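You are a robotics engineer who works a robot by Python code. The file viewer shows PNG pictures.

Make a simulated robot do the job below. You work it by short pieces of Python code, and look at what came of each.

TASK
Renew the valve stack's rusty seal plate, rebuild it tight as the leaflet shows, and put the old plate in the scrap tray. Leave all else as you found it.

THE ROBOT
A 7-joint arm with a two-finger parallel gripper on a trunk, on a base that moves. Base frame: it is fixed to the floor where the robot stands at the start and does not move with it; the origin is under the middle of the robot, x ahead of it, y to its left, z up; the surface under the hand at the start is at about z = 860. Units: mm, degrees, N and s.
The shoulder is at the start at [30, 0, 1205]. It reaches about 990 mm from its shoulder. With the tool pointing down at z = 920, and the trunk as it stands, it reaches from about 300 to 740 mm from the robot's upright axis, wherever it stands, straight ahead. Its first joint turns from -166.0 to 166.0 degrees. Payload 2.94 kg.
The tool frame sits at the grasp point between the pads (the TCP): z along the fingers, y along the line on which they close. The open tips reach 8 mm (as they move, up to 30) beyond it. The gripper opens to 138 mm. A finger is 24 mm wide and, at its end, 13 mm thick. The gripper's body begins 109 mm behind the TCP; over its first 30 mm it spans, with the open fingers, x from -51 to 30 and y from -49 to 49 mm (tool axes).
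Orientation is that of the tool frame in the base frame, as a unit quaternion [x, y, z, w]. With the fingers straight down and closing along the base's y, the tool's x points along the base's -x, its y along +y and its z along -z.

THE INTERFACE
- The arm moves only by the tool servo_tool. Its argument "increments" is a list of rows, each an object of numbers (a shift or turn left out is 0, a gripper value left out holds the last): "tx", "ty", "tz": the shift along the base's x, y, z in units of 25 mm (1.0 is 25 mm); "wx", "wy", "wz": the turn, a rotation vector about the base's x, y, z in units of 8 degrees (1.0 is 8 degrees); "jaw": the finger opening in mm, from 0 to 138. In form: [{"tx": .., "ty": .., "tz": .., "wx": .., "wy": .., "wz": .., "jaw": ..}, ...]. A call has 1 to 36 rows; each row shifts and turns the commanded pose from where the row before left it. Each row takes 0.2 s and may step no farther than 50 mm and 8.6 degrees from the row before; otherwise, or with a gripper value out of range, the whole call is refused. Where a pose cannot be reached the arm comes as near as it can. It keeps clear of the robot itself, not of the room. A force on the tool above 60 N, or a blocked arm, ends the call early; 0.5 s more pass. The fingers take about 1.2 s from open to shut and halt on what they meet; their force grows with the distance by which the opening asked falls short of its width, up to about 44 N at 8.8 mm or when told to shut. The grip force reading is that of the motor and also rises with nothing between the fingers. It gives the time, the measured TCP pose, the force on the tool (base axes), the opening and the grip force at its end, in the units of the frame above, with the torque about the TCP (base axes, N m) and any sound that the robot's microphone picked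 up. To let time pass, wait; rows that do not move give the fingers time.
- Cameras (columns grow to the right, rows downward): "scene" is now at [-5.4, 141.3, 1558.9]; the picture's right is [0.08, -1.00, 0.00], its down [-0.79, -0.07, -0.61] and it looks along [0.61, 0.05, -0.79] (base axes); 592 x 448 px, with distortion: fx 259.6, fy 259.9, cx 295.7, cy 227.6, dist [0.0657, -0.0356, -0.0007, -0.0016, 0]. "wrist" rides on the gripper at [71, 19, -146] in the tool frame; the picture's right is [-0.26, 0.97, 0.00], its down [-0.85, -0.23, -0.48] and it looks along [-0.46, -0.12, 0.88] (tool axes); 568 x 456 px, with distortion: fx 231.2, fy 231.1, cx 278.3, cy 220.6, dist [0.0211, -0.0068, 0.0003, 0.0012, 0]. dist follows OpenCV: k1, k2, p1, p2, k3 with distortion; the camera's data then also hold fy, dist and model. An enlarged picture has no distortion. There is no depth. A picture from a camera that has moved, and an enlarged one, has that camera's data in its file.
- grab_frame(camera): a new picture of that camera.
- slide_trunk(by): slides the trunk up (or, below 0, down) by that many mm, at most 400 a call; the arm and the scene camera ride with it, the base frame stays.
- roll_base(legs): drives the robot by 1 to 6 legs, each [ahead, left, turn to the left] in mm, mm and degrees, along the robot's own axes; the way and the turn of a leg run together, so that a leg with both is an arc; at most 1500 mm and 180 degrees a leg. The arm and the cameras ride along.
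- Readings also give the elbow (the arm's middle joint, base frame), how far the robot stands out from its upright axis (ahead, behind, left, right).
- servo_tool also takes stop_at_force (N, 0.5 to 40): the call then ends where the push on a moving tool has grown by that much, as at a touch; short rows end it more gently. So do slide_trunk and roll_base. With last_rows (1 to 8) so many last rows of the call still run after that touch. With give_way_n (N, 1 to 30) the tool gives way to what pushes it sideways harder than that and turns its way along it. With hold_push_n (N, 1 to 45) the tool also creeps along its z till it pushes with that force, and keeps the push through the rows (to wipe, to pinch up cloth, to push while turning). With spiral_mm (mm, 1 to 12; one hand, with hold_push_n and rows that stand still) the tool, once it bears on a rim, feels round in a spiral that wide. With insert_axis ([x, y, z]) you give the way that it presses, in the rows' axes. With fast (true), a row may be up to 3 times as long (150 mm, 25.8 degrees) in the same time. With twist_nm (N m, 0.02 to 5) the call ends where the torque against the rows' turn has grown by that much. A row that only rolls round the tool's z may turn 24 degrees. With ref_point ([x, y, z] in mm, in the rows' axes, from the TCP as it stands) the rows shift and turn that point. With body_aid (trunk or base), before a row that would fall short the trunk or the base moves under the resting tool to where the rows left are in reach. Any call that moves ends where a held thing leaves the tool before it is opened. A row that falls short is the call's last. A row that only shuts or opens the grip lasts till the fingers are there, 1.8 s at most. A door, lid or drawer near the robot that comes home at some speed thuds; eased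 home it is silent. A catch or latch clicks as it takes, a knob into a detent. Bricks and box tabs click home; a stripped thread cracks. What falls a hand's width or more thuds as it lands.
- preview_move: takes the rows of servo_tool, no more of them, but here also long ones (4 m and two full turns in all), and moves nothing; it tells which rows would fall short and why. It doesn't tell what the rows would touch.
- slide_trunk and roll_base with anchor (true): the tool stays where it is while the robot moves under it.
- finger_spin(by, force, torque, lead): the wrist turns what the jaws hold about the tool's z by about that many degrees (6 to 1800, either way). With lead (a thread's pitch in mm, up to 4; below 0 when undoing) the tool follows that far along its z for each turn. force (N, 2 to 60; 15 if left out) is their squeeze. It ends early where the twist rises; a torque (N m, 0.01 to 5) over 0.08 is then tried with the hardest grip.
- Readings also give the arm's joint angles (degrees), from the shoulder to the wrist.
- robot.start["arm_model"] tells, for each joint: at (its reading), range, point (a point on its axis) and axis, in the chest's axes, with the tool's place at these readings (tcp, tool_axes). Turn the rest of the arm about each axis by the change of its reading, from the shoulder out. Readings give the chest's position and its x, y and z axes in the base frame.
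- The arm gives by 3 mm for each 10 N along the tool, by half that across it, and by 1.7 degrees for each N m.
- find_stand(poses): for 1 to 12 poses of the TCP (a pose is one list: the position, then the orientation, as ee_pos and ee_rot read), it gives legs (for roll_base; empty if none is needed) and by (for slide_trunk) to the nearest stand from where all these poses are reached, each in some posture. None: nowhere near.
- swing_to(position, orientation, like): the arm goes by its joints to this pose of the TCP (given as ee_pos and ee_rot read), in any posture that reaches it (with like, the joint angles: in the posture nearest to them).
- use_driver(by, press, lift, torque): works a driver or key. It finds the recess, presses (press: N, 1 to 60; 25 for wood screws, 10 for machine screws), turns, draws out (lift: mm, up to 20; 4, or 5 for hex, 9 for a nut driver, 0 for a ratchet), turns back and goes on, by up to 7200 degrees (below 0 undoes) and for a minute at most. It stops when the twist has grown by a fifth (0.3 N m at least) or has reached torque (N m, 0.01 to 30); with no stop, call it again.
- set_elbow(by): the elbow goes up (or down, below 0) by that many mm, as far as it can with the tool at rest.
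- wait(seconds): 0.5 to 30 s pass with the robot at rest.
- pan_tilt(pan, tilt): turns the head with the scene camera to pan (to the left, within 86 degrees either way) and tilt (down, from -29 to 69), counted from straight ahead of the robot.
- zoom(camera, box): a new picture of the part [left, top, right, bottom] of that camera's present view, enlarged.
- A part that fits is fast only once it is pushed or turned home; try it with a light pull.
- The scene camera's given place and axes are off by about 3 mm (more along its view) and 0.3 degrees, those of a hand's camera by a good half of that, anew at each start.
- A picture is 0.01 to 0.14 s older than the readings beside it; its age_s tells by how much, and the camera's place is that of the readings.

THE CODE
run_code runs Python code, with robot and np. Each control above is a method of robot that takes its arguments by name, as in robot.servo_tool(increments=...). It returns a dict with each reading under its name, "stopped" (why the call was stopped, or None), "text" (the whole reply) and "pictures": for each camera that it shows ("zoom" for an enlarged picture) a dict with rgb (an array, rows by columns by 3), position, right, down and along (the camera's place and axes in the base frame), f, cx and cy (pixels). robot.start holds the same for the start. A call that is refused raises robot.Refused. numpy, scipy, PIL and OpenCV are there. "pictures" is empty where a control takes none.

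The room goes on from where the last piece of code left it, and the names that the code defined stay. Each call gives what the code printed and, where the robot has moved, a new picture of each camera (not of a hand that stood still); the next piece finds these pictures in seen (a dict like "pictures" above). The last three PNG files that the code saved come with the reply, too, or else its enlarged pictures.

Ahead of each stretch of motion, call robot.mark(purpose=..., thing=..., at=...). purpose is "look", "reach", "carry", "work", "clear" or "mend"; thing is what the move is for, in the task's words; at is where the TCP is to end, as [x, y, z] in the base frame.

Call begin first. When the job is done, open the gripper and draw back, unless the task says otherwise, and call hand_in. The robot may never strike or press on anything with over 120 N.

Request:
begin()

```text
The code runs in /workdir/runs/start0.
clock: 0.0
ee_pos: [418.8, -104.8, 1221.8]
ee_rot: [0.001, 1.0, 0.0, 0.0]
ft_force: [0.6, -0.7, 0.3]
torque: [-0.02, -0.02, 0.0]
width: 138.0
grip_force: 0.1
joint angles: [-30.2, 5.7, -48.5, 103.0, 4.4, 73.3, -19.4]
elbow: [94.4, 8.3, 1562.4]
trunk travel left (down, up): [-425.0, 29.0]
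robot x, y, heading: [-1.3, -1.9, -0.1]
stands out: [470.0, 283.0, 283.0, 283.0]
chest position: [-0.1, -0.4, 1204.9]
chest axes: [[1.0, 0.0, 0.0], [0.0, 1.0, 0.0], [0.0, 0.0, 1.0]]
head pan, tilt: [4.8, 52.2]
at 0 s; pictures: scene, wrist
```

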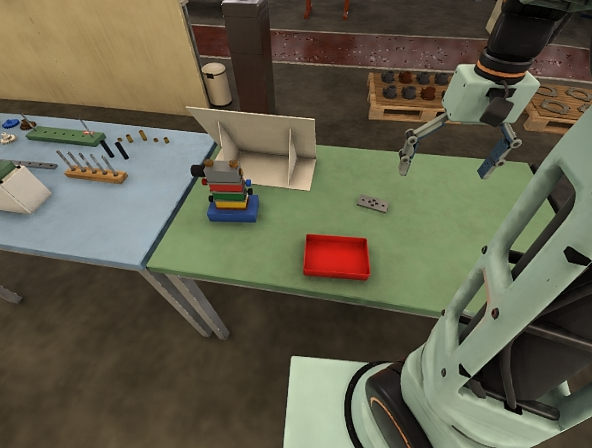

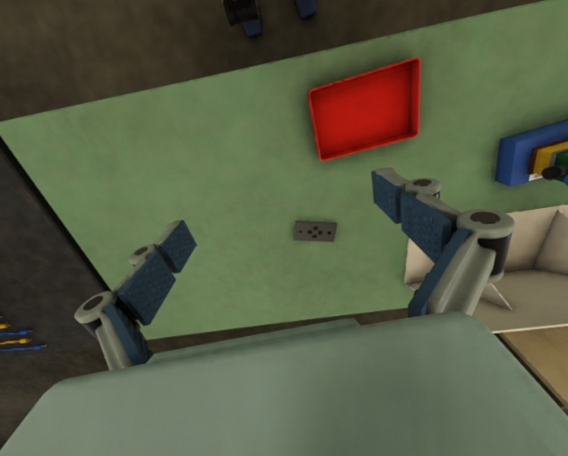

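```python
from PIL import Image
print(robot.start.keys())
print(robot.start['arm_model'])
def save(p,name):
    Image.fromarray(np.asarray(p['rgb']).astype('uint8')).save(name)
z1=robot.zoom(camera='scene',box=[180,145,280,235])
print(z1['text']); p=z1['pictures']['zoom']; print({k:v for k,v in p.items() if k!='rgb'}, p['rgb'].shape)
z2=robot.zoom(camera='scene',box=[175,90,335,210])
z3=robot.zoom(camera='scene',box=[340,180,410,230])
```

```text
dict_keys(['stopped', 'text', 'clock', 'ee_pos', 'ee_rot', 'ft_force', 'torque', 'width', 'grip_force', 'joint angles', 'elbow', 'trunk travel left (down, up)', 'robot x, y, heading', 'stands out', 'chest position', 'chest axes', 'head pan, tilt', 'pictures', 'arm_model'])
{'at': [-30.19, 5.67, -48.5, 102.99, 4.43, 73.26, -19.44], 'range': [[-164.0, 164.0], [-84.0, 118.0], [-147.0, 147.0], [2.0, 147.0], [-164.0, 164.0], [-115.0, 115.0], [-172.0, 172.0]], 'point': [[30.0, 0.0, -140.0], [30.0, 0.0, 0.0], [39.2, 5.4, 107.5], [93.1, 7.1, 356.0], [204.4, -29.4, 356.5], [419.4, -105.3, 288.0], [419.4, -105.3, 218.0]], 'axis': [[0.0, 0.0, -1.0], [-0.5029, 0.8643, 0.0], [0.0854, 0.0497, 0.9951], [0.3109, 0.9476, -0.074], [0.9032, -0.3188, -0.2875], [0.3329, 0.943, 0.0], [0.0005, -0.0001, -1.0]], 'slides': [False, False, False, False, False, False, False], 'tcp': [419.5, -105.3, 16.0], 'tool_axes': [[-1.0, 0.0, -0.0005], [0.0, 1.0, -0.0001], [0.0005, -0.0001, -1.0]]}
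5.05 times; it has an f, cx and cy of its own
{'position': array([  -5.4,  141.3, 1558.9]), 'right': array([ 0.0841, -0.9965,  0.    ]), 'down': array([-0.7878, -0.0665, -0.6123]), 'along': array([ 0.6101,  0.0515, -0.7906]), 'f': 1309.8, 'cx': 623.0, 'cy': 413.1, 'age_s': 0.033} (450, 592, 3)
at 0 s; pictures: 002_zoom.png, 003_zoom.png, 004_zoom.png
```

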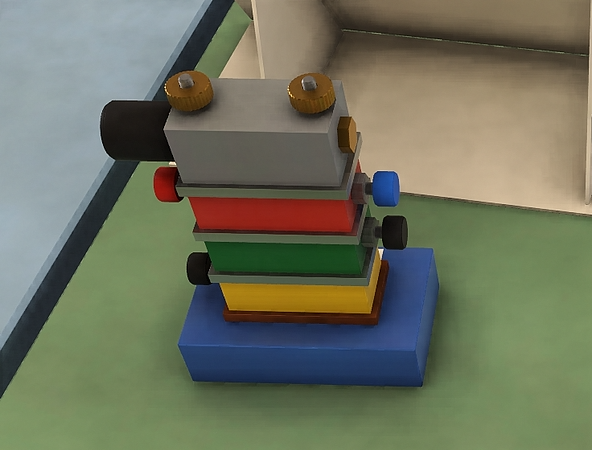

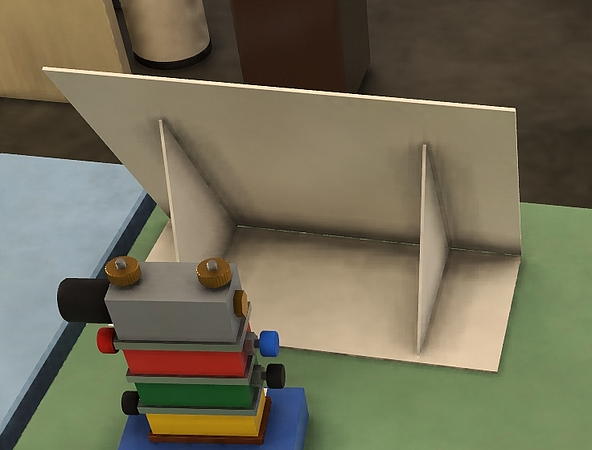

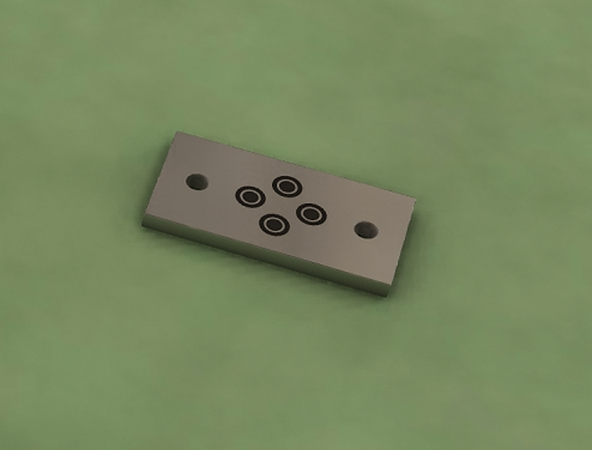

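```python
import cv2
from scipy.spatial.transform import Rotation as R
def ray(p,u,v):
    if 'dist' in p and p.get('dist') is not None:
        K=np.array([[p['f'],0,p['cx']],[0,p.get('fy',p['f']),p['cy']],[0,0,1.]])
        x,y=cv2.undistortPoints(np.array([[[u,v]]],float),K,np.array(p['dist'],float))[0,0]
    else:
        x=(u-p['cx'])/p['f']; y=(v-p['cy'])/p['f']
    d=np.array(p['along'])+x*np.array(p['right'])+y*np.array(p['down'])
    return np.array(p['position'],float),d/np.linalg.norm(d)
def onz(p,u,v,z):
    o,d=ray(p,u,v); return o+d*(z-o[2])/d[2]
def proj(p,X):
    X=np.atleast_2d(np.array(X,float))-np.array(p['position'])
    c=np.stack([X@np.array(p['right']),X@np.array(p['down']),X@np.array(p['along'])],1)
    if 'dist' in p and p.get('dist') is not None:
        K=np.array([[p['f'],0,p['cx']],[0,p.get('fy',p['f']),p['cy']],[0,0,1.]])
        return cv2.projectPoints(c,np.zeros(3),np.zeros(3),K,np.array(p['dist'],float))[0][:,0]
    return np.stack([p['cx']+p['f']*c[:,0]/c[:,2],p['cy']+p['f']*c[:,1]/c[:,2]],1)
def tri(obs):
    A=np.zeros((3,3));b=np.zeros(3)
    for p,u,v in obs:
        o,d=ray(p,u,v);M=np.eye(3)-np.outer(d,d);A+=M;b+=M@o
    X=np.linalg.solve(A,b)
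    return X,[np.linalg.norm(np.cross(X-ray(p,u,v)[0],ray(p,u,v)[1])) for p,u,v in obs]
np.set_printoptions(precision=1,suppress=True)
S0=robot.start['pictures']['scene'];W0=robot.start['pictures']['wrist']
print({k:v for k,v in S0.items() if k!='rgb'});print({k:v for k,v in W0.items() if k!='rgb'})
Z1,Z2,Z3=[z['pictures']['zoom'] for z in (z1,z2,z3)]
print('base',[onz(Z1,u,v,860) for u,v in [(193,381),(421,386),(438,289)]])
print('stand',[onz(Z2,u,v,862) for u,v in [(498,372),(521,255),(170,217)]])
print('plate',[onz(Z3,u,v,866) for u,v in [(177,131),(416,198),(390,284),(144,213)]])
print('tray',[onz(S0,u,v,880) for u,v in [(306,235),(367,237),(370,277),(304,272)]])
print('table',[onz(S0,u,v,860) for u,v in [(147,265),(440,312),(320,146),(530,164),(215,140)]])
print('table W',[onz(W0,u,v,860) for u,v in [(0,122),(150,338),(560,0)]])
print('plate tri',tri([(Z3,281,206),(W0,315,231)]))
z4=robot.zoom(camera='wrist',box=[470,100,568,200])
z5=robot.zoom(camera='wrist',box=[390,170,568,350])
z6=robot.zoom(camera='scene',box=[0,90,200,240])
```

```text
{'position': array([  -5.4,  141.3, 1558.9]), 'right': array([ 0.1, -1. ,  0. ]), 'down': array([-0.8, -0.1, -0.6]), 'along': array([ 0.6,  0.1, -0.8]), 'f': 259.6, 'cx': 295.7, 'cy': 227.6, 'fy': 259.9, 'dist': array([ 0.1, -0. , -0. , -0. ,  0. ]), 'model': 'radial', 'age_s': 0.033}
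{'position': array([ 350. ,  -86.6, 1366.2]), 'right': array([ 0.3,  1. , -0. ]), 'down': array([ 0.8, -0.2,  0.5]), 'along': array([ 0.5, -0.1, -0.9]), 'f': 231.2, 'cx': 278.3, 'cy': 220.6, 'fy': 231.1, 'dist': array([ 0., -0.,  0.,  0.,  0.]), 'model': 'radial', 'age_s': 0.051}
base [array([536.9, 484. , 860. ]), array([545.7, 326.9, 860. ]), array([636.5, 330.7, 860. ])]
stand [array([714.7, 147.9, 862. ]), array([906.2, 131.5, 862. ]), array([942.7, 548.2, 862. ])]
plate [array([707.9, -42.5, 866. ]), array([ 675.9, -141.4,  866. ]), array([ 625.6, -124.2,  866. ]), array([657.4, -25.2, 866. ])]
tray [array([491.2, 149.8, 880. ]), array([499.7, -45.5, 880. ]), array([358., -42., 880.]), array([357.5, 147.6, 880. ])]
table [array([354.4, 620.5, 860. ]), array([ 281.4, -223.2,  860. ]), array([1001.1,  117.3,  860. ]), array([ 938.5, -735.4,  860. ]), array([1002.1,  592.5,  860. ])]
table W [array([ 251.9, -639.4,  860. ]), array([ 940. , -700.8,  860. ]), array([340.9, 387.9, 860. ])]
plate tri (array([655.2, -78.3, 879.4]), [np.float64(1.7071923087871617), np.float64(1.7071923087870593)])
at 0 s; pictures: 005_zoom.png, 006_zoom.png, 007_zoom.png
```

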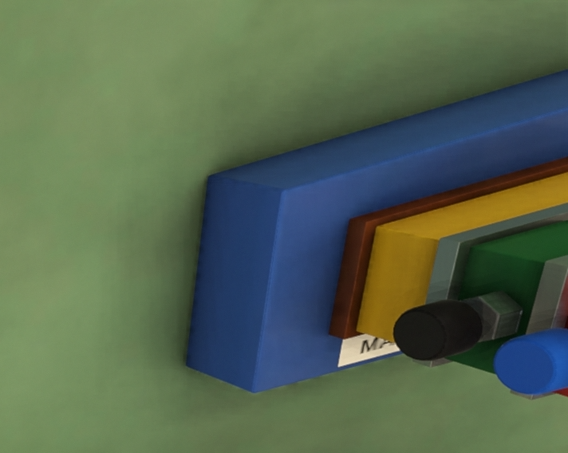

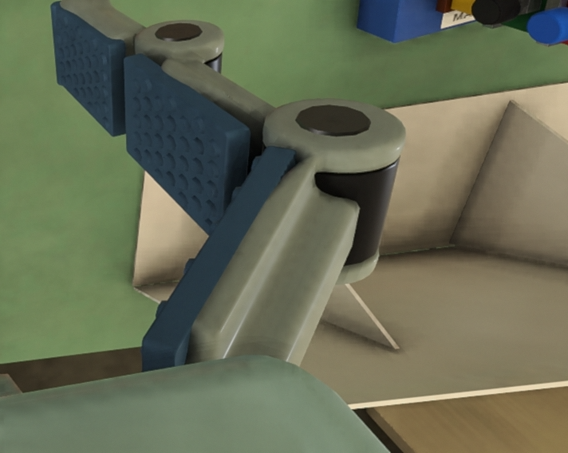

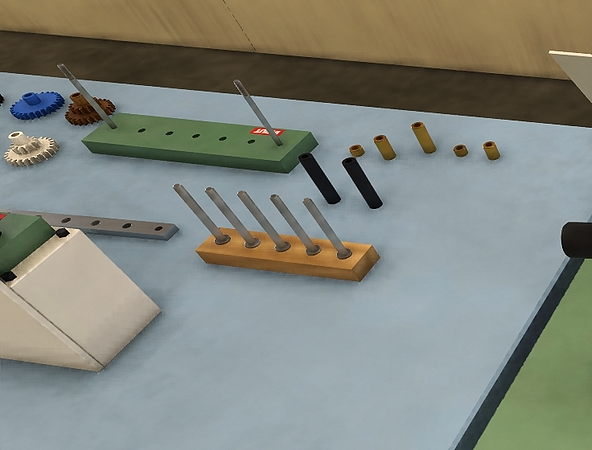

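```python
Z4,Z5=[z['pictures']['zoom'] for z in (z4,z5)]
print('base corner', tri([(Z1,421,386),(Z4,208,178)]), tri([(Z1,438,289),(Z4,186,366)]))
print('base top', tri([(Z1,423,351),(Z4,283,190)]), tri([(Z1,432,249),(Z4,255,392)]))
print('stand foot', tri([(Z2,521,255),(Z5,134,288)]))
print('rib top', tri([(Z2,425,145),(Z5,399,350)]))
print('rib2', tri([(Z2,449,247),(Z5,455,246)]), tri([(Z2,237,226),(Z5,455,246)]))
# top edge: intersect plane through wrist line with scene rays
o,d1=ray(Z5,352,406);_,d2=ray(Z5,566,384);n=np.cross(d1,d2)
for uv in [(43,68),(515,109)]:
    o2,d=ray(Z2,*uv);t=n@(o-o2)/(n@d);print('top',o2+t*d)
for z in (700,800,900,1000): print(z,onz(S0,291,356,z),onz(S0,375,362,z))
z7=robot.zoom(camera='wrist',box=[170,0,400,120])
z8=robot.zoom(camera='scene',box=[330,0,592,200])
z9=robot.zoom(camera='wrist',box=[0,100,220,400])
```

```text
base corner (array([547.9, 328.2, 860.6]), [np.float64(2.324602778475626), np.float64(2.3246027784757035)]) (array([640.7, 332.6, 860. ]), [np.float64(3.2705511042750306), np.float64(3.2705511042750866)])
base top (array([542.3, 320.5, 906.2]), [np.float64(3.235746494467517), np.float64(3.235746494467406)]) (array([639.3, 331.6, 901.3]), [np.float64(2.352539825820658), np.float64(2.3525398258206347)])
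stand foot (array([896.9, 132.2, 871.9]), [np.float64(2.328879429794972), np.float64(2.3288794297949127)])
rib top (array([ 786.9,  226.4, 1070.4]), [np.float64(2.044817407139272), np.float64(2.044817407139313)])
rib2 (array([ 632.1,  192.8, 1099.7]), [np.float64(19.291427067049806), np.float64(19.291427067049757)]) (array([921.5, 461.6, 873.6]), [np.float64(2.9541839240023213), np.float64(2.9541839240022654)])
top [ 907.5  624.4 1058.5]
top [ 772.7  147.3 1114.6]
700 [171.5 170.1 700. ] [177.4 -78.6 700. ]
800 [150.9 166.7 800. ] [156.2 -53.  800. ]
900 [130.3 163.4 900. ] [134.9 -27.4 900. ]
1000 [ 109.7  160.  1000. ] [ 113.6   -1.8 1000. ]
at 0 s; pictures: 008_zoom.png, 009_zoom.png, 010_zoom.png
```

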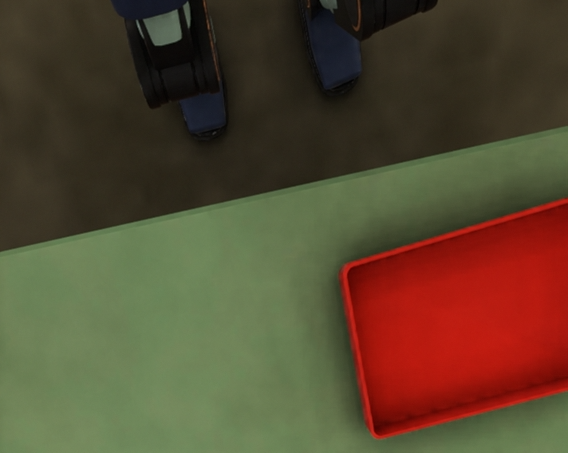

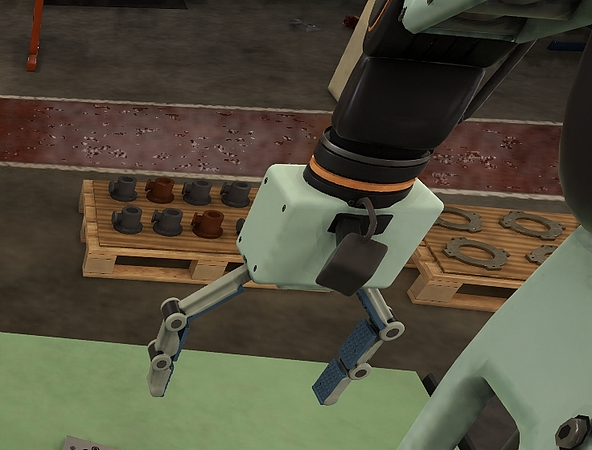

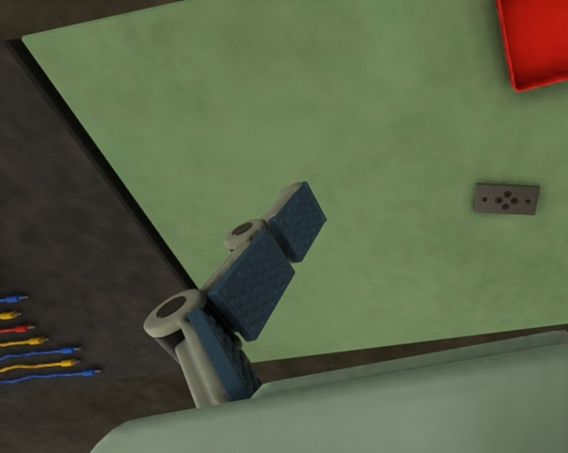

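```python
from scipy.optimize import least_squares, minimize
AM=robot.start['arm_model']
Q0=np.array(AM['at']);RNG=np.array(AM['range']);PT=np.array(AM['point']);AX=np.array(AM['axis']);AX/=np.linalg.norm(AX,axis=1)[:,None]
def fk(q,chest=np.zeros(3),CR=np.eye(3)):
    Rm=np.eye(3);t=np.zeros(3);pts=[]
    for i in range(7):
        pts.append(Rm@PT[i]+t)
        r=R.from_rotvec(AX[i]*np.radians(q[i]-Q0[i])).as_matrix()
        t=Rm@(PT[i]-r@PT[i])+t;Rm=Rm@r
    return chest+CR@(Rm@np.array(AM['tcp'])+t),CR@Rm@np.array(AM['tool_axes']).T,[chest+CR@p for p in pts]
def ik(pos,Rt,q0,chest,CR=np.eye(3),w=0.02):
    def f(q):
        p,Rm,_=fk(q,chest,CR)
        return np.r_[p-pos,200*R.from_matrix(Rm@Rt.T).as_rotvec(),w*(q-q0)]
    s=least_squares(f,np.clip(q0,RNG[:,0]+1,RNG[:,1]-1),bounds=(RNG[:,0],RNG[:,1]))
    return s.x,np.linalg.norm(f(s.x)[:6])
CAMP=np.array([71,19,-146.]);CAMR=np.array([[-0.26,0.97,0],[-0.85,-0.23,-0.48],[-0.46,-0.12,0.88]])
Rs=R.from_quat(robot.start['ee_rot']).as_matrix()
CAMR=np.array([Rs.T@np.array(W0[k]) for k in('right','down','along')]);CAMP=Rs.T@(np.array(W0['position'])-np.array(robot.start['ee_pos']))
with np.printoptions(precision=3):print(CAMP,CAMR)
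def wcam(pos,Rt):
    p=dict(W0);p['position']=pos+Rt@CAMP
    p['right'],p['down'],p['along']=[Rt@c for c in CAMR];return p
# stack heights from the front face plane
h=np.radians(-5);EX=np.array([np.cos(h),np.sin(h),0]);EY=np.array([-np.sin(h),np.cos(h),0]);EZ=np.array([0,0,1.])
def onplane(p,u,v,P0,n):
    o,d=ray(p,u,v);return o+d*(n@(P0-o))/(n@d)
C=np.array([594,405,0.])
for nm,uv,off in [('rust',(377,324),-26),('rust',(224,321),-26),('yel',(372,313),-22),('p1',(368,284),-26),('p2',(362,242),-26),('p3',(348,198),-26),('gtop',(331,134),-22),('gtop',(164,131),-22),('stud',(309,78),0),('stud',(185,76),0)]:
    print(nm,onplane(Z1,*uv,C+off*EX,EX))
# view search
P0=np.array([897,132,868.]);up=(-124*EX+247*EZ);up/=np.linalg.norm(up);nb=np.cross(EY,up);print(nb)
grid=np.array([P0+a*EY+b*up for a in np.linspace(20,400,6) for b in np.linspace(15,265,4)])
chest=np.array([22,260,1205.])
def score(q):
    p,Rm,pts=fk(q,chest);c=wcam(p,Rm);uv=proj(c,grid)
    d=grid-c['position'];dist=np.linalg.norm(d,axis=1);cs=-(d@nb)/dist
    pen=np.sum(np.clip(uv[:,1]-(345-uv[:,0]*0.075),0,None)**2+np.clip(10-uv[:,1],0,None)**2+np.clip(np.abs(uv[:,0]-284)-270,0,None)**2)
    clear=min((p-P0)@nb,(p+Rm@np.array([0,80,-30])-P0)@nb,(p+Rm@np.array([0,-80,-30])-P0)@nb)
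    pen+=np.clip(45-clear,0,None)**2*10+np.clip(18-q[3],0,None)**2*10
    return -np.mean(np.log(np.clip(cs,1e-3,None)/dist))+pen*1e-3+np.sum(np.clip(-cs,0,None))*10
res=[]
rng=np.random.default_rng(0)
for k in range(10):
    q0=np.array([-10,60,0,30,0,60,rng.uniform(-170,170)])+rng.normal(0,10,7)
    s=minimize(score,np.clip(q0,RNG[:,0]+5,RNG[:,1]-5),bounds=list(zip(RNG[:,0]+5,RNG[:,1]-5)),method='SLSQP',options=dict(maxiter=300))
    p,Rm,_=fk(s.x,chest);res.append((s.fun,s.x,p,Rm))
    with np.printoptions(precision=2):print(round(s.fun,2),s.x.round(),p.round(),Rm[:,2],Rm[:,0],wcam(p,Rm)['position'].round())
```

```text
[  68.836   18.062 -144.4  ] [[-0.26   0.966  0.001]
 [-0.849 -0.228 -0.477]
 [-0.461 -0.125  0.879]]
rust [563.5 354.8 901.3]
rust [573.3 466.6 882.8]
yel [567.8 358.2 907.2]
p1 [563.5 354.9 940.1]
p2 [563.3 352.7 978.4]
p3 [ 563.6  355.4 1015. ]
gtop [ 567.9  358.6 1060.5]
gtop [ 577.   463.5 1047.6]
stud [ 591.2  373.  1081. ]
stud [ 598.   450.3 1072.2]
[ 0.9 -0.1  0.4]
6.48 [-13.  78. -85.  24.  90.  77. 167.] [ 855.  300. 1090.] [ 0.39  0.1  -0.91] [0.92 0.01 0.4 ] [ 862.  269. 1248.]
5.681016906796137e+22 [-23.  54.   0.   7.  -2.  48.   8.] [ 846.  585. 1506.] [ 0.88  0.35 -0.31] [-0.33 -0.02 -0.94] [ 689.  551. 1488.]
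6.48 [-13.  78. -85.  24.  90.  77. 167.] [ 855.  300. 1090.] [ 0.39  0.1  -0.91] [0.92 0.01 0.4 ] [ 862.  269. 1248.]
19.42 [ -7.  70.   5.  14. -17.  70.  21.] [ 865.  322. 1124.] [ 0.46 -0.13 -0.88] [-0.87  0.15 -0.48] [ 743.  368. 1218.]
6.45 [   8.   78.   82.   18.  -78.   75. -167.] [ 861.  289. 1085.] [ 0.4   0.07 -0.91] [ 0.92 -0.07  0.4 ] [ 866.  256. 1242.]
4.5392428330112384e+26 [ 5. 73.  8. 33. -3. 75. 44.] [750. 245. 941.] [-0.01  0.08 -1.  ] [-0.7   0.72  0.06] [ 716.  295. 1090.]
6.45 [   8.   78.   80.   18.  -77.   74. -167.] [ 861.  289. 1085.] [ 0.4   0.07 -0.91] [ 0.92 -0.07  0.4 ] [ 866.  256. 1242.]
6.51 [  -0.   70.   19.   18.  -20.   71. -167.] [ 848.  304. 1094.] [ 0.37  0.01 -0.93] [ 0.92 -0.11  0.36] [ 857.  277. 1253.]
2147723573828.75 [-13.  76.  13.  36. -22.  61. -62.] [767. 441. 898.] [ 0.18 -0.06 -0.98] [-0.07 -1.    0.05] [ 718.  383. 1040.]
17775200.79 [-16.  78. -13.  23.   9.  60.  -0.] [829. 427. 954.] [ 0.32  0.   -0.95] [-0.92 -0.22 -0.32] [ 715.  430. 1068.]
at 0 s; pictures: none, as the robot has not moved
```

```python
robot.mark(purpose='look',thing='leaflet',at=[432,120,1222])
r=robot.roll_base(legs=[[16,262,-5]])
print(r['text'])
```

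```text
clock: 3.1
ee_pos: [436.9, 121.8, 1221.5]
ee_rot: [0.041, 0.999, -0.001, 0.001]
ft_force: [0.3, -0.7, 0.9]
torque: [0.02, -0.03, 0.02]
width: 138.0
grip_force: 0.0
joint angles: [-30.2, 5.7, -48.5, 103.0, 4.4, 73.2, -19.4]
elbow: [121.7, 261.6, 1560.7]
trunk travel left (down, up): [-425.0, 29.0]
robot x, y, heading: [24.9, 262.6, -5.0]
stands out: [471.0, 283.0, 283.0, 283.0]
chest position: [26.9, 262.2, 1205.2]
chest axes: [[0.9965, -0.0834, -0.0001], [0.0834, 0.9965, 0.0002], [0.0001, -0.0002, 1.0]]
head pan, tilt: [4.8, 52.2]
at 3 s; pictures: scene, wrist
```

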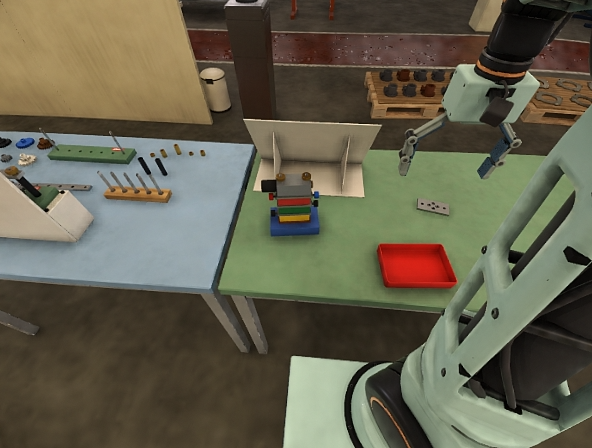

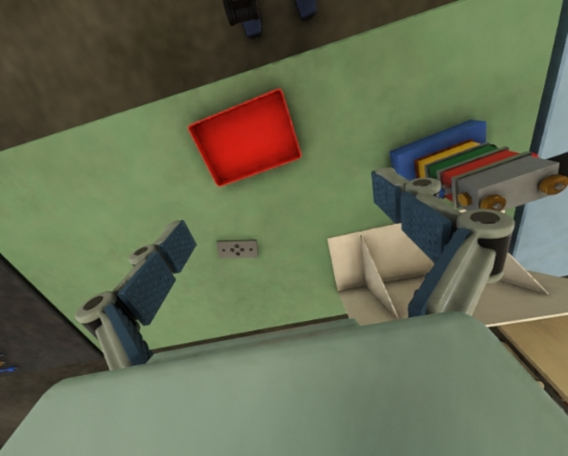

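```python
S1=seen['scene'];W1=seen['wrist']
def zoom(cam,box,name=None):
    p=robot.zoom(camera=cam,box=[float(b) for b in box])['pictures']['zoom']
    if name: save(p,name)
    return p
Z11=zoom('scene',[245,165,340,240])
Z12=zoom('wrist',[385,110,568,230])
Z13=zoom('scene',[235,105,390,205])
```

```text
at 3 s; pictures: 013_zoom.png, 014_zoom.png, 015_zoom.png
```

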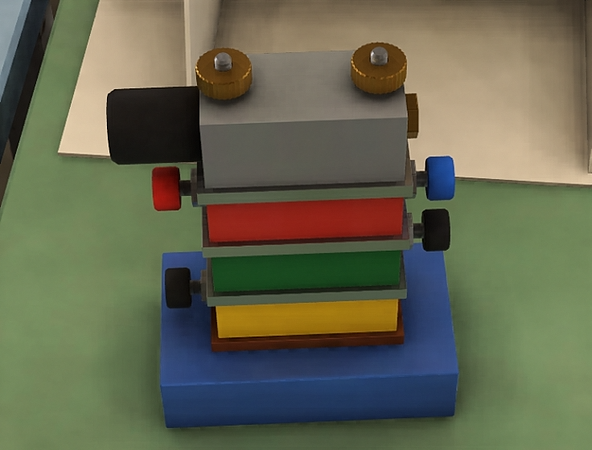

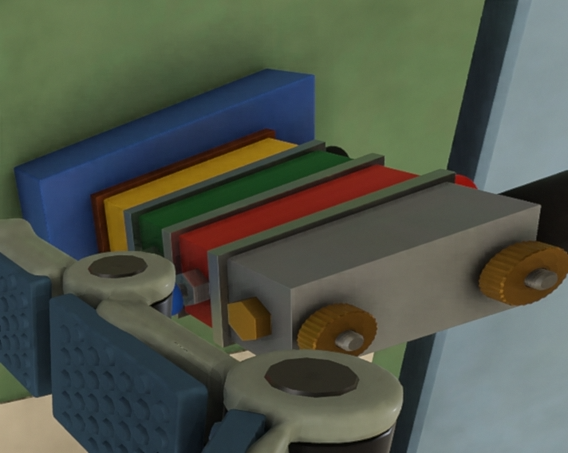

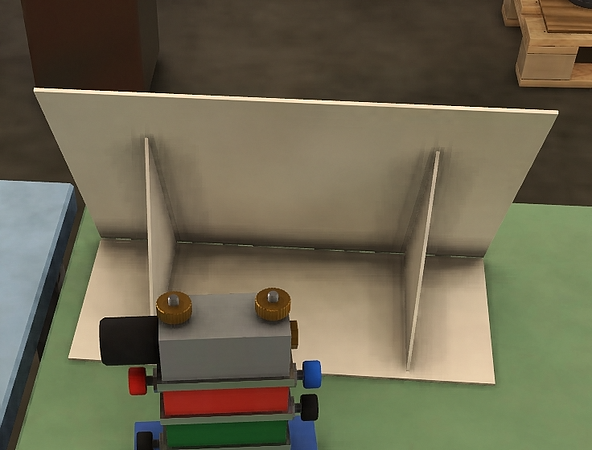

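```python
Z14=zoom('wrist',[465,140,568,225])
Z15=zoom('wrist',[190,210,285,286])
Z16=zoom('scene',[385,170,483,245])
```

```text
at 3 s; pictures: 016_zoom.png, 017_zoom.png, 018_zoom.png
```

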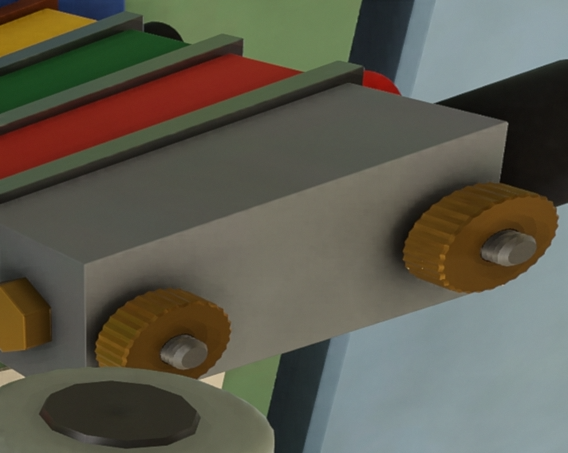

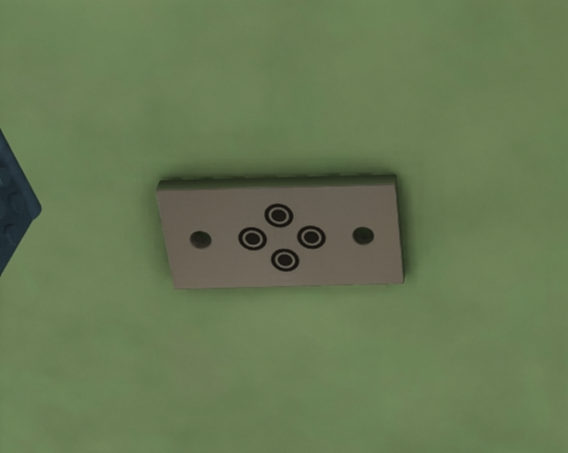

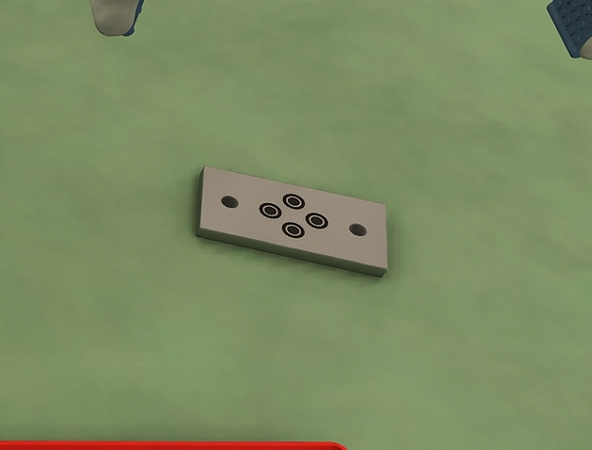

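```python
def T(*o):
    X,e=tri(o);return X,np.round(e,1)
print('board TL',T((Z2,43,68),(Z13,34,89)),'TR',T((Z2,515,109),(Z13,558,111)))
print('board BR',T((Z2,521,255),(Z13,484,257)),'BL',T((Z2,170,217),(Z13,101,238)))
print('foot',T((Z2,498,372),(Z13,495,383)),onz(Z13,69,358,862))
print('stud R',T((Z1,309,80),(Z11,379,53),(Z14,190,353)),'stud L',T((Z1,185,78),(Z11,222,59),(Z14,516,249)))
print('gtop R',T((Z1,331,134),(Z11,406,117),(Z14,85,264)),'L',T((Z1,164,131),(Z11,201,125),(Z14,507,123)))
print('base top',T((Z1,423,351),(Z11,458,374),(Z12,38,180)),T((Z1,179,346),(Z11,160,386),(Z12,314,75)))
print('base bot',T((Z1,421,386),(Z11,455,415),(Z12,15,167)),T((Z1,193,381),(Z11,166,427),(Z12,268,69)))
print('plate holes',T((Z3,197,182),(Z16,230,202),(Z15,362,236)),T((Z3,366,230),(Z16,358,230),(Z15,201,240)))
print('plate corners',T((Z3,177,131),(Z16,205,166),(Z15,403,283)),T((Z3,416,198),(Z16,386,205),(Z15,175,288)),T((Z3,390,284),(Z16,387,269),(Z15,157,191)),T((Z3,144,213),(Z16,200,227),(Z15,395,185)))
```

```text
board TL (array([ 796.4,  565.3, 1120.2]), array([0.7, 0.7])) TR (array([ 756.6,  147.1, 1124.6]), array([0.7, 0.7]))
board BR (array([901.8, 131.5, 866.1]), array([0.7, 0.7])) BL (array([946.1, 549.9, 858.7]), array([0.6, 0.6]))
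foot (array([718. , 147.9, 860. ]), array([0.9, 0.9])) [751.6 565.7 862. ]
stud R (array([ 591.6,  374.4, 1081.5]), array([2.2, 1. , 3.1])) stud L (array([ 588.6,  446.5, 1080.7]), array([2.2, 1.1, 3.3]))
gtop R (array([ 569.9,  361.6, 1061.8]), array([3.6, 0.8, 4. ])) L (array([ 564.3,  456.6, 1062.4]), array([3. , 1.3, 4.2]))
base top (array([548.8, 326.7, 895.9]), array([5.2, 1. , 5.2])) (array([540.2, 487. , 896.8]), array([3.4, 1.3, 4.7]))
base bot (array([546.6, 328.1, 862.1]), array([2.4, 2.1, 4.4])) (array([540.2, 486.9, 859.7]), array([3.1, 1.6, 4.6]))
plate holes (array([680.7, -49.1, 864.3]), array([1.2, 2.7, 3.5])) (array([ 659.7, -118.9,  862.4]), array([0.8, 3.2, 3.7]))
plate corners (array([710.2, -42. , 865.1]), array([1.4, 2.9, 4.1])) (array([ 679.8, -142.2,  862.7]), array([0.7, 3.3, 4. ])) (array([ 629.5, -125.2,  862.5]), array([0.6, 3.2, 3.7])) (array([660.3, -25. , 864.6]), array([1.4, 2.9, 3.9]))
at 3 s; pictures: none, as the robot has not moved
```

```python
last=r
def pose(r=None):
    r=r or last
    return np.array(r['ee_pos'],float),R.from_quat(r['ee_rot']).as_matrix()
def chestof(r=None):
    r=r or last
    return np.array(r['chest position'],float),np.array(r['chest axes'],float).T
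TL=np.array([796.4,565.3,1122]);TR=np.array([756.6,147.1,1122]);BR=np.array([903,131.5,863]);BL=np.array([944,549.9,863])
by=(TL-TR)/np.linalg.norm(TL-TR);up=(TR-BR)/np.linalg.norm(TR-BR);nb=np.cross(by,up);nb/=np.linalg.norm(nb);P0=BR
grid=np.array([P0+a*by+b*up for a in np.linspace(15,405,6) for b in np.linspace(15,280,4)])
chest,CR=chestof()
def score(q,verbose=False):
    p,Rm,pts=fk(q,chest,CR);c=wcam(p,Rm)
    X=grid-c['position'];zc=np.clip(X@c['along'],20,None);uv=np.stack([278+231*(X@c['right'])/zc,220+231*(X@c['down'])/zc],1)
    dist=np.linalg.norm(X,axis=1);cs=-(X@nb)/dist
    body=np.interp(uv[:,0],[0,50,140,470,568],[450,380,355,310,420])
    pen=np.sum(np.clip(uv[:,1]-body,0,None)**2+np.clip(5-uv[:,1],0,None)**2+np.clip(np.abs(uv[:,0]-284)-280,0,None)**2)
    clear=min((p+Rm@np.array([0,0,30])-P0)@nb,(p+Rm@np.array([0,80,-30])-P0)@nb,(p+Rm@np.array([0,-80,-30])-P0)@nb)
    pen+=np.clip(50-clear,0,None)**2*10+np.clip(20-q[3],0,None)**2*10
    if verbose: print(pen,clear,cs.min(),uv.min(0),uv.max(0))
    return -np.mean(np.log(np.clip(cs,1e-3,None)/dist))+pen*1e-3+np.sum(np.clip(-cs,0,None))*10+1e-5*(q[2]+45)**2
s=minimize(score,np.array([-13,70,-45,24,45,75,165.]),bounds=list(zip(RNG[:,0]+6,RNG[:,1]-6)),method='SLSQP',options=dict(maxiter=300))
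pL,RL,pts=fk(s.x,chest,CR);qL=s.x;score(s.x,True)
with np.printoptions(precision=2):print(round(s.fun,2),s.x.round(),pL.round(),RL[:,2],RL[:,0],wcam(pL,RL)['position'].round(),pts[3],pts[5])
im=W1['rgb'].copy()
for u,v in proj(wcam(pL,RL),grid): cv2.circle(im,(int(u),int(v)),3,(255,255,0),-1)
Image.fromarray(im).save('plan.png')
```

```text
1.2843350132317763 49.88947253958587 0.3175412862057549 [  4.  153.7] [518.2 335.4]
6.4 [-12.  71. -43.  20.  51.  74. 166.] [ 852.  294. 1094.] [ 0.36  0.13 -0.92] [0.92 0.08 0.37] [ 866.  263. 1252.] [ 406.16  277.6  1296.8 ] [ 753.99  258.51 1345.52]
at 3 s; pictures: plan.png
```

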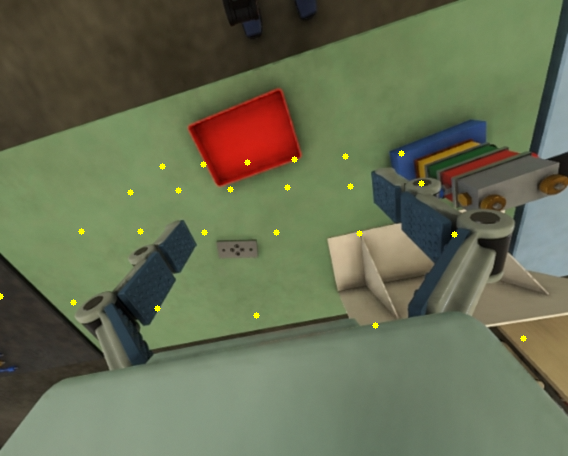

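```python
from scipy.interpolate import CubicSpline, PchipInterpolator
def rows_from(poses,p0,R0,jaws=None):
    rows=[]
    for i,(p,Rm) in enumerate(poses):
        d=(p-p0)/25;w=np.degrees(R.from_matrix(Rm@R0.T).as_rotvec())/8
        row=dict(tx=float(d[0]),ty=float(d[1]),tz=float(d[2]),wx=float(w[0]),wy=float(w[1]),wz=float(w[2]))
        if jaws is not None and jaws[i] is not None: row['jaw']=float(jaws[i])
        rows.append(row);p0,R0=p,Rm
    return rows
def Rz(a): return R.from_euler('z',a,degrees=True).as_matrix()
def path(way,p0,R0,step=40.,astep=7.5,ease=True):
    """way: list of (pos,R); smooth path through them; returns poses"""
    P=[np.array(p0,float)]+[np.array(w[0],float) for w in way];Rs=[R0]+[w[1] for w in way]
    seg=[max(np.linalg.norm(P[i+1]-P[i])/step,np.degrees(R.from_matrix(Rs[i+1]@Rs[i].T).magnitude())/astep,1e-3) for i in range(len(way))]
    s=np.r_[0,np.cumsum(seg)]
    from scipy.spatial.transform import Slerp
    sl=Slerp(s,R.from_matrix(np.array(Rs)));cs=PchipInterpolator(s,np.array(P))
    n=max(1,int(np.ceil(s[-1]-1e-6)))
    while True:
        w=np.ones(n+(2 if ease and n>2 else 0))
        if ease and n>2: w[0]=0.5;w[-1]=0.35;w[-2]=0.75
        t=np.clip(np.cumsum(w)/w.sum()*s[-1],0,s[-1])
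        ps=cs(t);ok=np.max(np.linalg.norm(np.diff(np.vstack([P[0],ps]),axis=0),axis=1))<=min(49,step*1.25)
        if ok: break
        n+=1
    return [(ps[i],sl(t[i]).as_matrix()) for i in range(len(t))]
p0,R0=pose()
Rmid=R.from_rotvec([0,-np.radians(8),0]).as_matrix()@Rz(-88)@R0
pLook=np.array([850,296,1112.])
way=[([640,215,1215],Rmid),([822,285,1165],RL),(pLook,RL)]
ps=path(way,p0,R0,astep=8.2);print(len(ps))
rows=rows_from(ps,p0,R0)
print(robot.preview_move(increments=rows)['text'])
for p,Rm in ps[-12:]:print(p,Rm[:,2]*100)
```

```text
25
every row is in reach
[ 677.4  230.1 1211.8] [ 16.4   5.  -98.5]
[ 694.5  236.8 1209.4] [ 18.1   7.1 -98.1]
[ 711.5  243.3 1206.5] [ 20.    9.  -97.6]
[ 728.4  249.7 1202.8] [ 22.2  10.6 -96.9]
[ 745.3  256.  1198.2] [ 24.5  11.8 -96.2]
[ 762.2  262.3 1192.7] [ 27.   12.7 -95.4]
[ 779.2  268.7 1186.2] [ 29.5  13.3 -94.6]
[ 796.3  275.1 1178.6] [ 32.1  13.4 -93.7]
[ 813.4  281.7 1169.8] [ 34.7  13.2 -92.8]
[ 830.8  288.4 1154.2] [ 36.   13.  -92.4]
[ 843.9  293.6 1125.7] [ 36.   13.  -92.4]
[ 850.  296. 1112.] [ 36.   13.  -92.4]
at 3 s; pictures: scene, wrist
```

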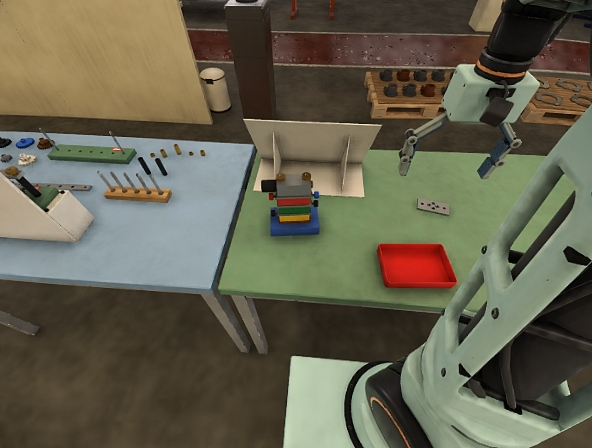

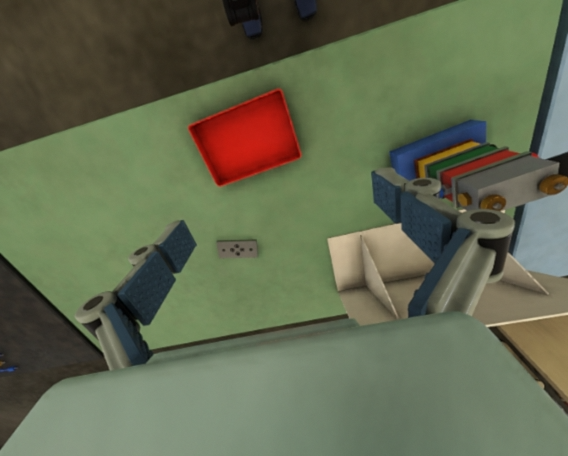

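```python
robot.mark(purpose='look',thing='leaflet',at=[850,296,1112])
last=robot.servo_tool(increments=rows)
print(last['text'])
```

```text
clock: 8.5
ee_pos: [849.0, 297.4, 1113.0]
ee_rot: [0.979, 0.051, 0.187, -0.056]
ft_force: [0.6, 0.1, 0.5]
torque: [-0.03, 0.02, -0.03]
width: 138.0
grip_force: 0.0
joint angles: [-12.0, 71.5, -51.8, 18.0, 58.8, 76.9, 166.7]
elbow: [405.9, 275.7, 1296.4]
joints allow a turn about the tool's z of: [0.0, -340.0]
trunk travel left (down, up): [-425.0, 29.0]
robot x, y, heading: [24.9, 262.8, -5.0]
stands out: [852.0, 283.0, 283.0, 283.0]
chest position: [26.3, 262.4, 1203.1]
chest axes: [[0.9965, -0.0834, 0.0003], [0.0834, 0.9965, -0.0002], [-0.0003, 0.0003, 1.0]]
head pan, tilt: [4.8, 52.2]
at 8 s; pictures: scene, wrist
```

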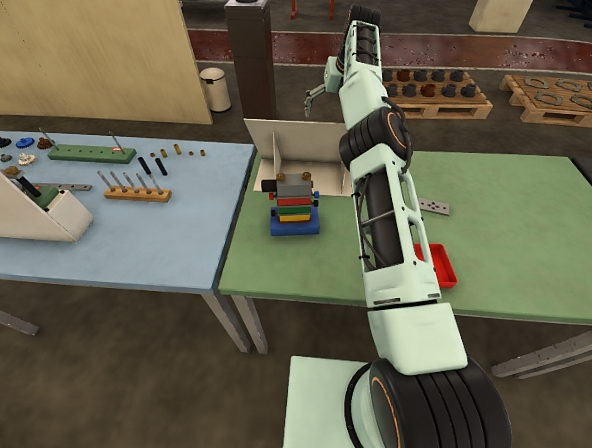

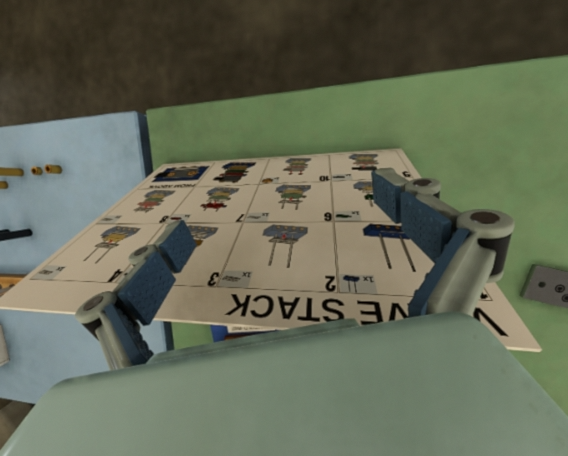

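```python
WL=seen['wrist']
def tiles(x0,y0,x1,y1,w=95,h=76):
    out=[]
    for y in np.arange(y0,y1,h-10):
        for x in np.arange(x0,x1,w-10):
            x_=min(x,568-w);out.append(zoom('wrist',[x_,y,x_+w,y+h]))
    return out
tl=tiles(0,140,545,335)
# corners of the page in the wrist picture, laid on the board plane
cn=[onplane(WL,u,v,P0+2*nb,nb) for u,v in [(542,350),(401,149),(160,165)]];print(cn)
def flatten(tl,sc=4):
    a,b=np.meshgrid(np.arange(-10,430,1/sc),np.arange(305,-10,-1/sc))
    X=(P0+2*nb)+a[...,None]*by+b[...,None]*up
    out=np.zeros(a.shape+(3,),np.uint8);best=np.full(a.shape,-1e9)
    for p in tl:
        uv=proj(p,X.reshape(-1,3)).reshape(a.shape+(2,)).astype(np.float32);H,W=p['rgb'].shape[:2]
        m=np.minimum(np.minimum(uv[...,0],W-1-uv[...,0]),np.minimum(uv[...,1],H-1-uv[...,1]))
        im=cv2.remap(np.asarray(p['rgb']),uv[...,0],uv[...,1],cv2.INTER_CUBIC)
        k=(m>best)&(m>0);out[k]=im[k];best[k]=m[k]
    return out
page=flatten(tl);Image.fromarray(page).save('page.png');print(page.shape)
```

```text
[array([ 758.3,  152.9, 1124. ]), array([906.7, 138.4, 861.8]), array([943.2, 560.9, 868.2])]
(1260, 1760, 3)
at 8 s; pictures: page.png
```

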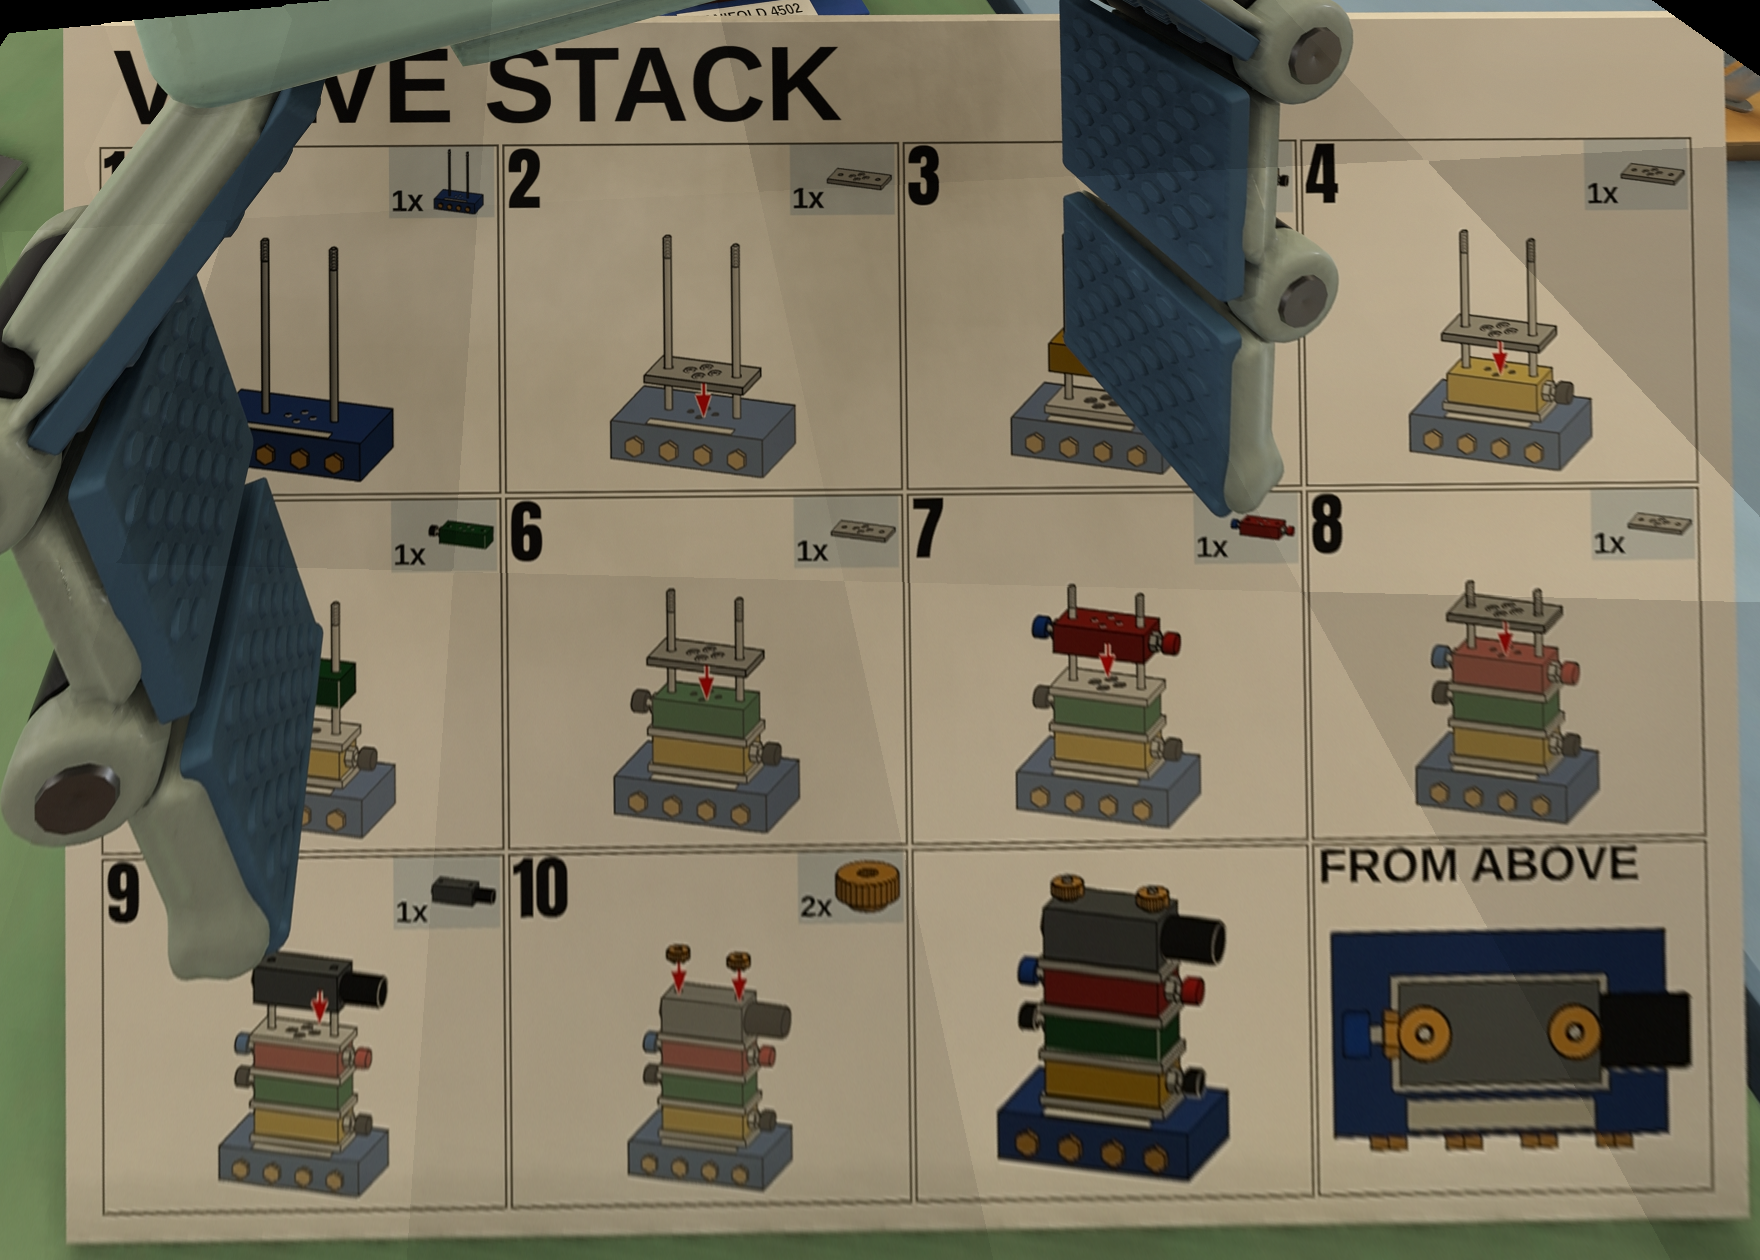

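```python
HEAD=2.7
def Rtool(theta=0,head=None):
    head=HEAD if head is None else head
    base=np.array([[0,1,0],[1,0,0],[0,0,-1.]])  # columns: tool x=+Y, y=+X, z=-Z
    return Rz(head)@R.from_euler('x',theta,degrees=True).as_matrix()@base
print(Rtool(50)*100)
def go(way,jaw=None,step=40.,astep=7.5,ease=True,preview=False,start=None,jaw_at=0,**kw):
    global last,CMD
    p0,R0=start if start is not None else pose()
    ps=path(way,p0,R0,step,astep,ease)
    jaws=[None]*len(ps)
    if jaw is not None: jaws[min(jaw_at,len(ps)-1)]=jaw
    rows=rows_from(ps,p0,R0,jaws)
    if preview: print(len(rows),robot.preview_move(increments=rows)['text']);return
    while rows:
        last=robot.servo_tool(increments=rows[:36],**kw);rows=rows[36:]
        if last['stopped']: break
    CMD=ps[-1]
    rep(ps[-1]);return last
def rep(t=None):
    p,Rm=pose()
    with np.printoptions(precision=2):
        s=f"t={last['clock']} pos {p} F {np.array(last['ft_force'])} M {np.array(last['torque'])} w {last['width']} g {last['grip_force']} stop {last['stopped']}"
        if t is not None: s+=f" err {p-t[0]} rerr {np.degrees(R.from_matrix(Rm@t[1].T).as_rotvec())}"
        snd=[l for l in last['text'].split('\n') if 'sound' in l.lower() or 'heard' in l.lower()]
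        print(s,*snd)
RV=Rtool(0)
Rm1=R.from_matrix(RL@RV.T).as_rotvec()
way=[([822,292,1178],R.from_rotvec(Rm1*0.9).as_matrix()@RV),([720,335,1185],R.from_rotvec(Rm1*0.45).as_matrix()@RV),([591,374.5,1150],RV)]
go(way,preview=True)
robot.mark(purpose='reach',thing='right thumb nut',at=[591,374.5,1150])
go(way,jaw=44,jaw_at=2)
print(last['text'])
```

```text
[[ -3.   99.9  -3.6]
 [ 64.2   4.7  76.5]
 [ 76.6   0.  -64.3]]
15 would fall short: row 2 (row 2: the arm is stretched; short by 15.0 mm and 2.0 degrees; another posture of the arm reaches the last pose; with body_aid the robot looks for a place from which the rows are in reach)
t=9.5 pos [ 829.4  292.1 1161.9] F [ 0.1 -0.1 -0.5] M [ 0.   -0.02  0.02] w 138.0 g 0.1 stop None err [238.4 -82.4  11.9] rerr [ 20.74 -10.6  -80.  ]
clock: 9.5
ee_pos: [829.4, 292.1, 1161.9]
ee_rot: [0.977, 0.1, 0.178, -0.053]
ft_force: [0.1, -0.1, -0.5]
torque: [0.0, -0.02, 0.02]
width: 138.0
grip_force: 0.1
joint angles: [-8.4, 69.6, -50.3, 10.3, 57.5, 84.4, 164.4]
elbow: [399.6, 253.6, 1309.9]
out of reach, approached as far as the arm can: row 2 (row 2: the arm is stretched; short by 9.0 mm and 1.0 degrees)
joints allow a turn about the tool's z of: [10.0, -330.0]
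trunk travel left (down, up): [-425.0, 29.0]
robot x, y, heading: [25.0, 262.8, -5.0]
stands out: [838.0, 283.0, 283.0, 283.0]
chest position: [26.5, 262.0, 1205.4]
chest axes: [[0.9965, -0.0834, 0.0001], [0.0834, 0.9965, 0.0001], [-0.0001, -0.0001, 1.0]]
head pan, tilt: [4.8, 52.2]
at 10 s; pictures: scene, wrist
```

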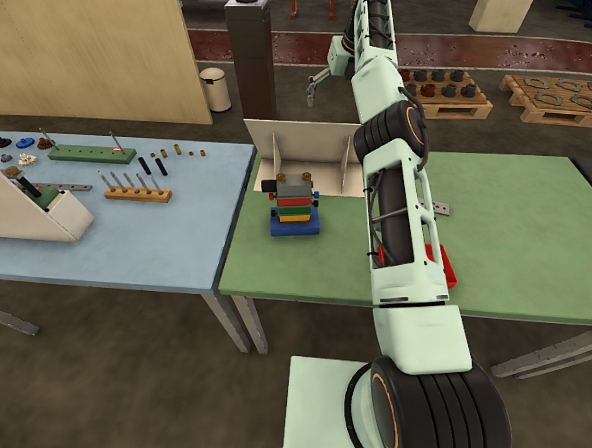

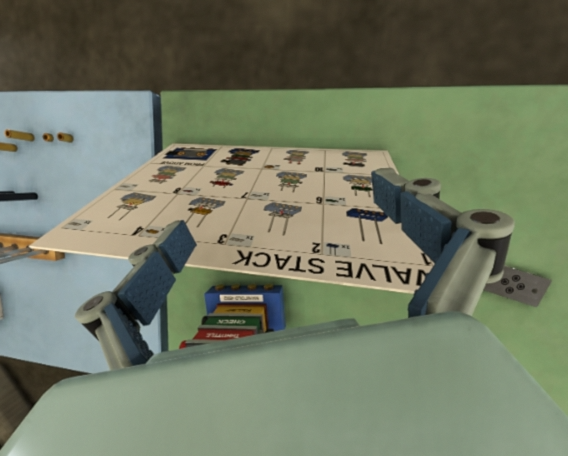

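```python
WL2=seen['wrist']
Zf=zoom('wrist',[185,272,290,356],'front.png')
page2=flatten(tiles(20,135,440,290),3);Image.fromarray(page2).save('page2.png')
way=[([775,312,1185],R.from_rotvec(Rm1*0.72).as_matrix()@RV),([700,340,1182],R.from_rotvec(Rm1*0.4).as_matrix()@RV),([591,374.5,1150],RV)]
go(way,preview=True)
```

```text
14 every row is in reach
at 10 s; pictures: scene, wrist, front.png, page2.png
```

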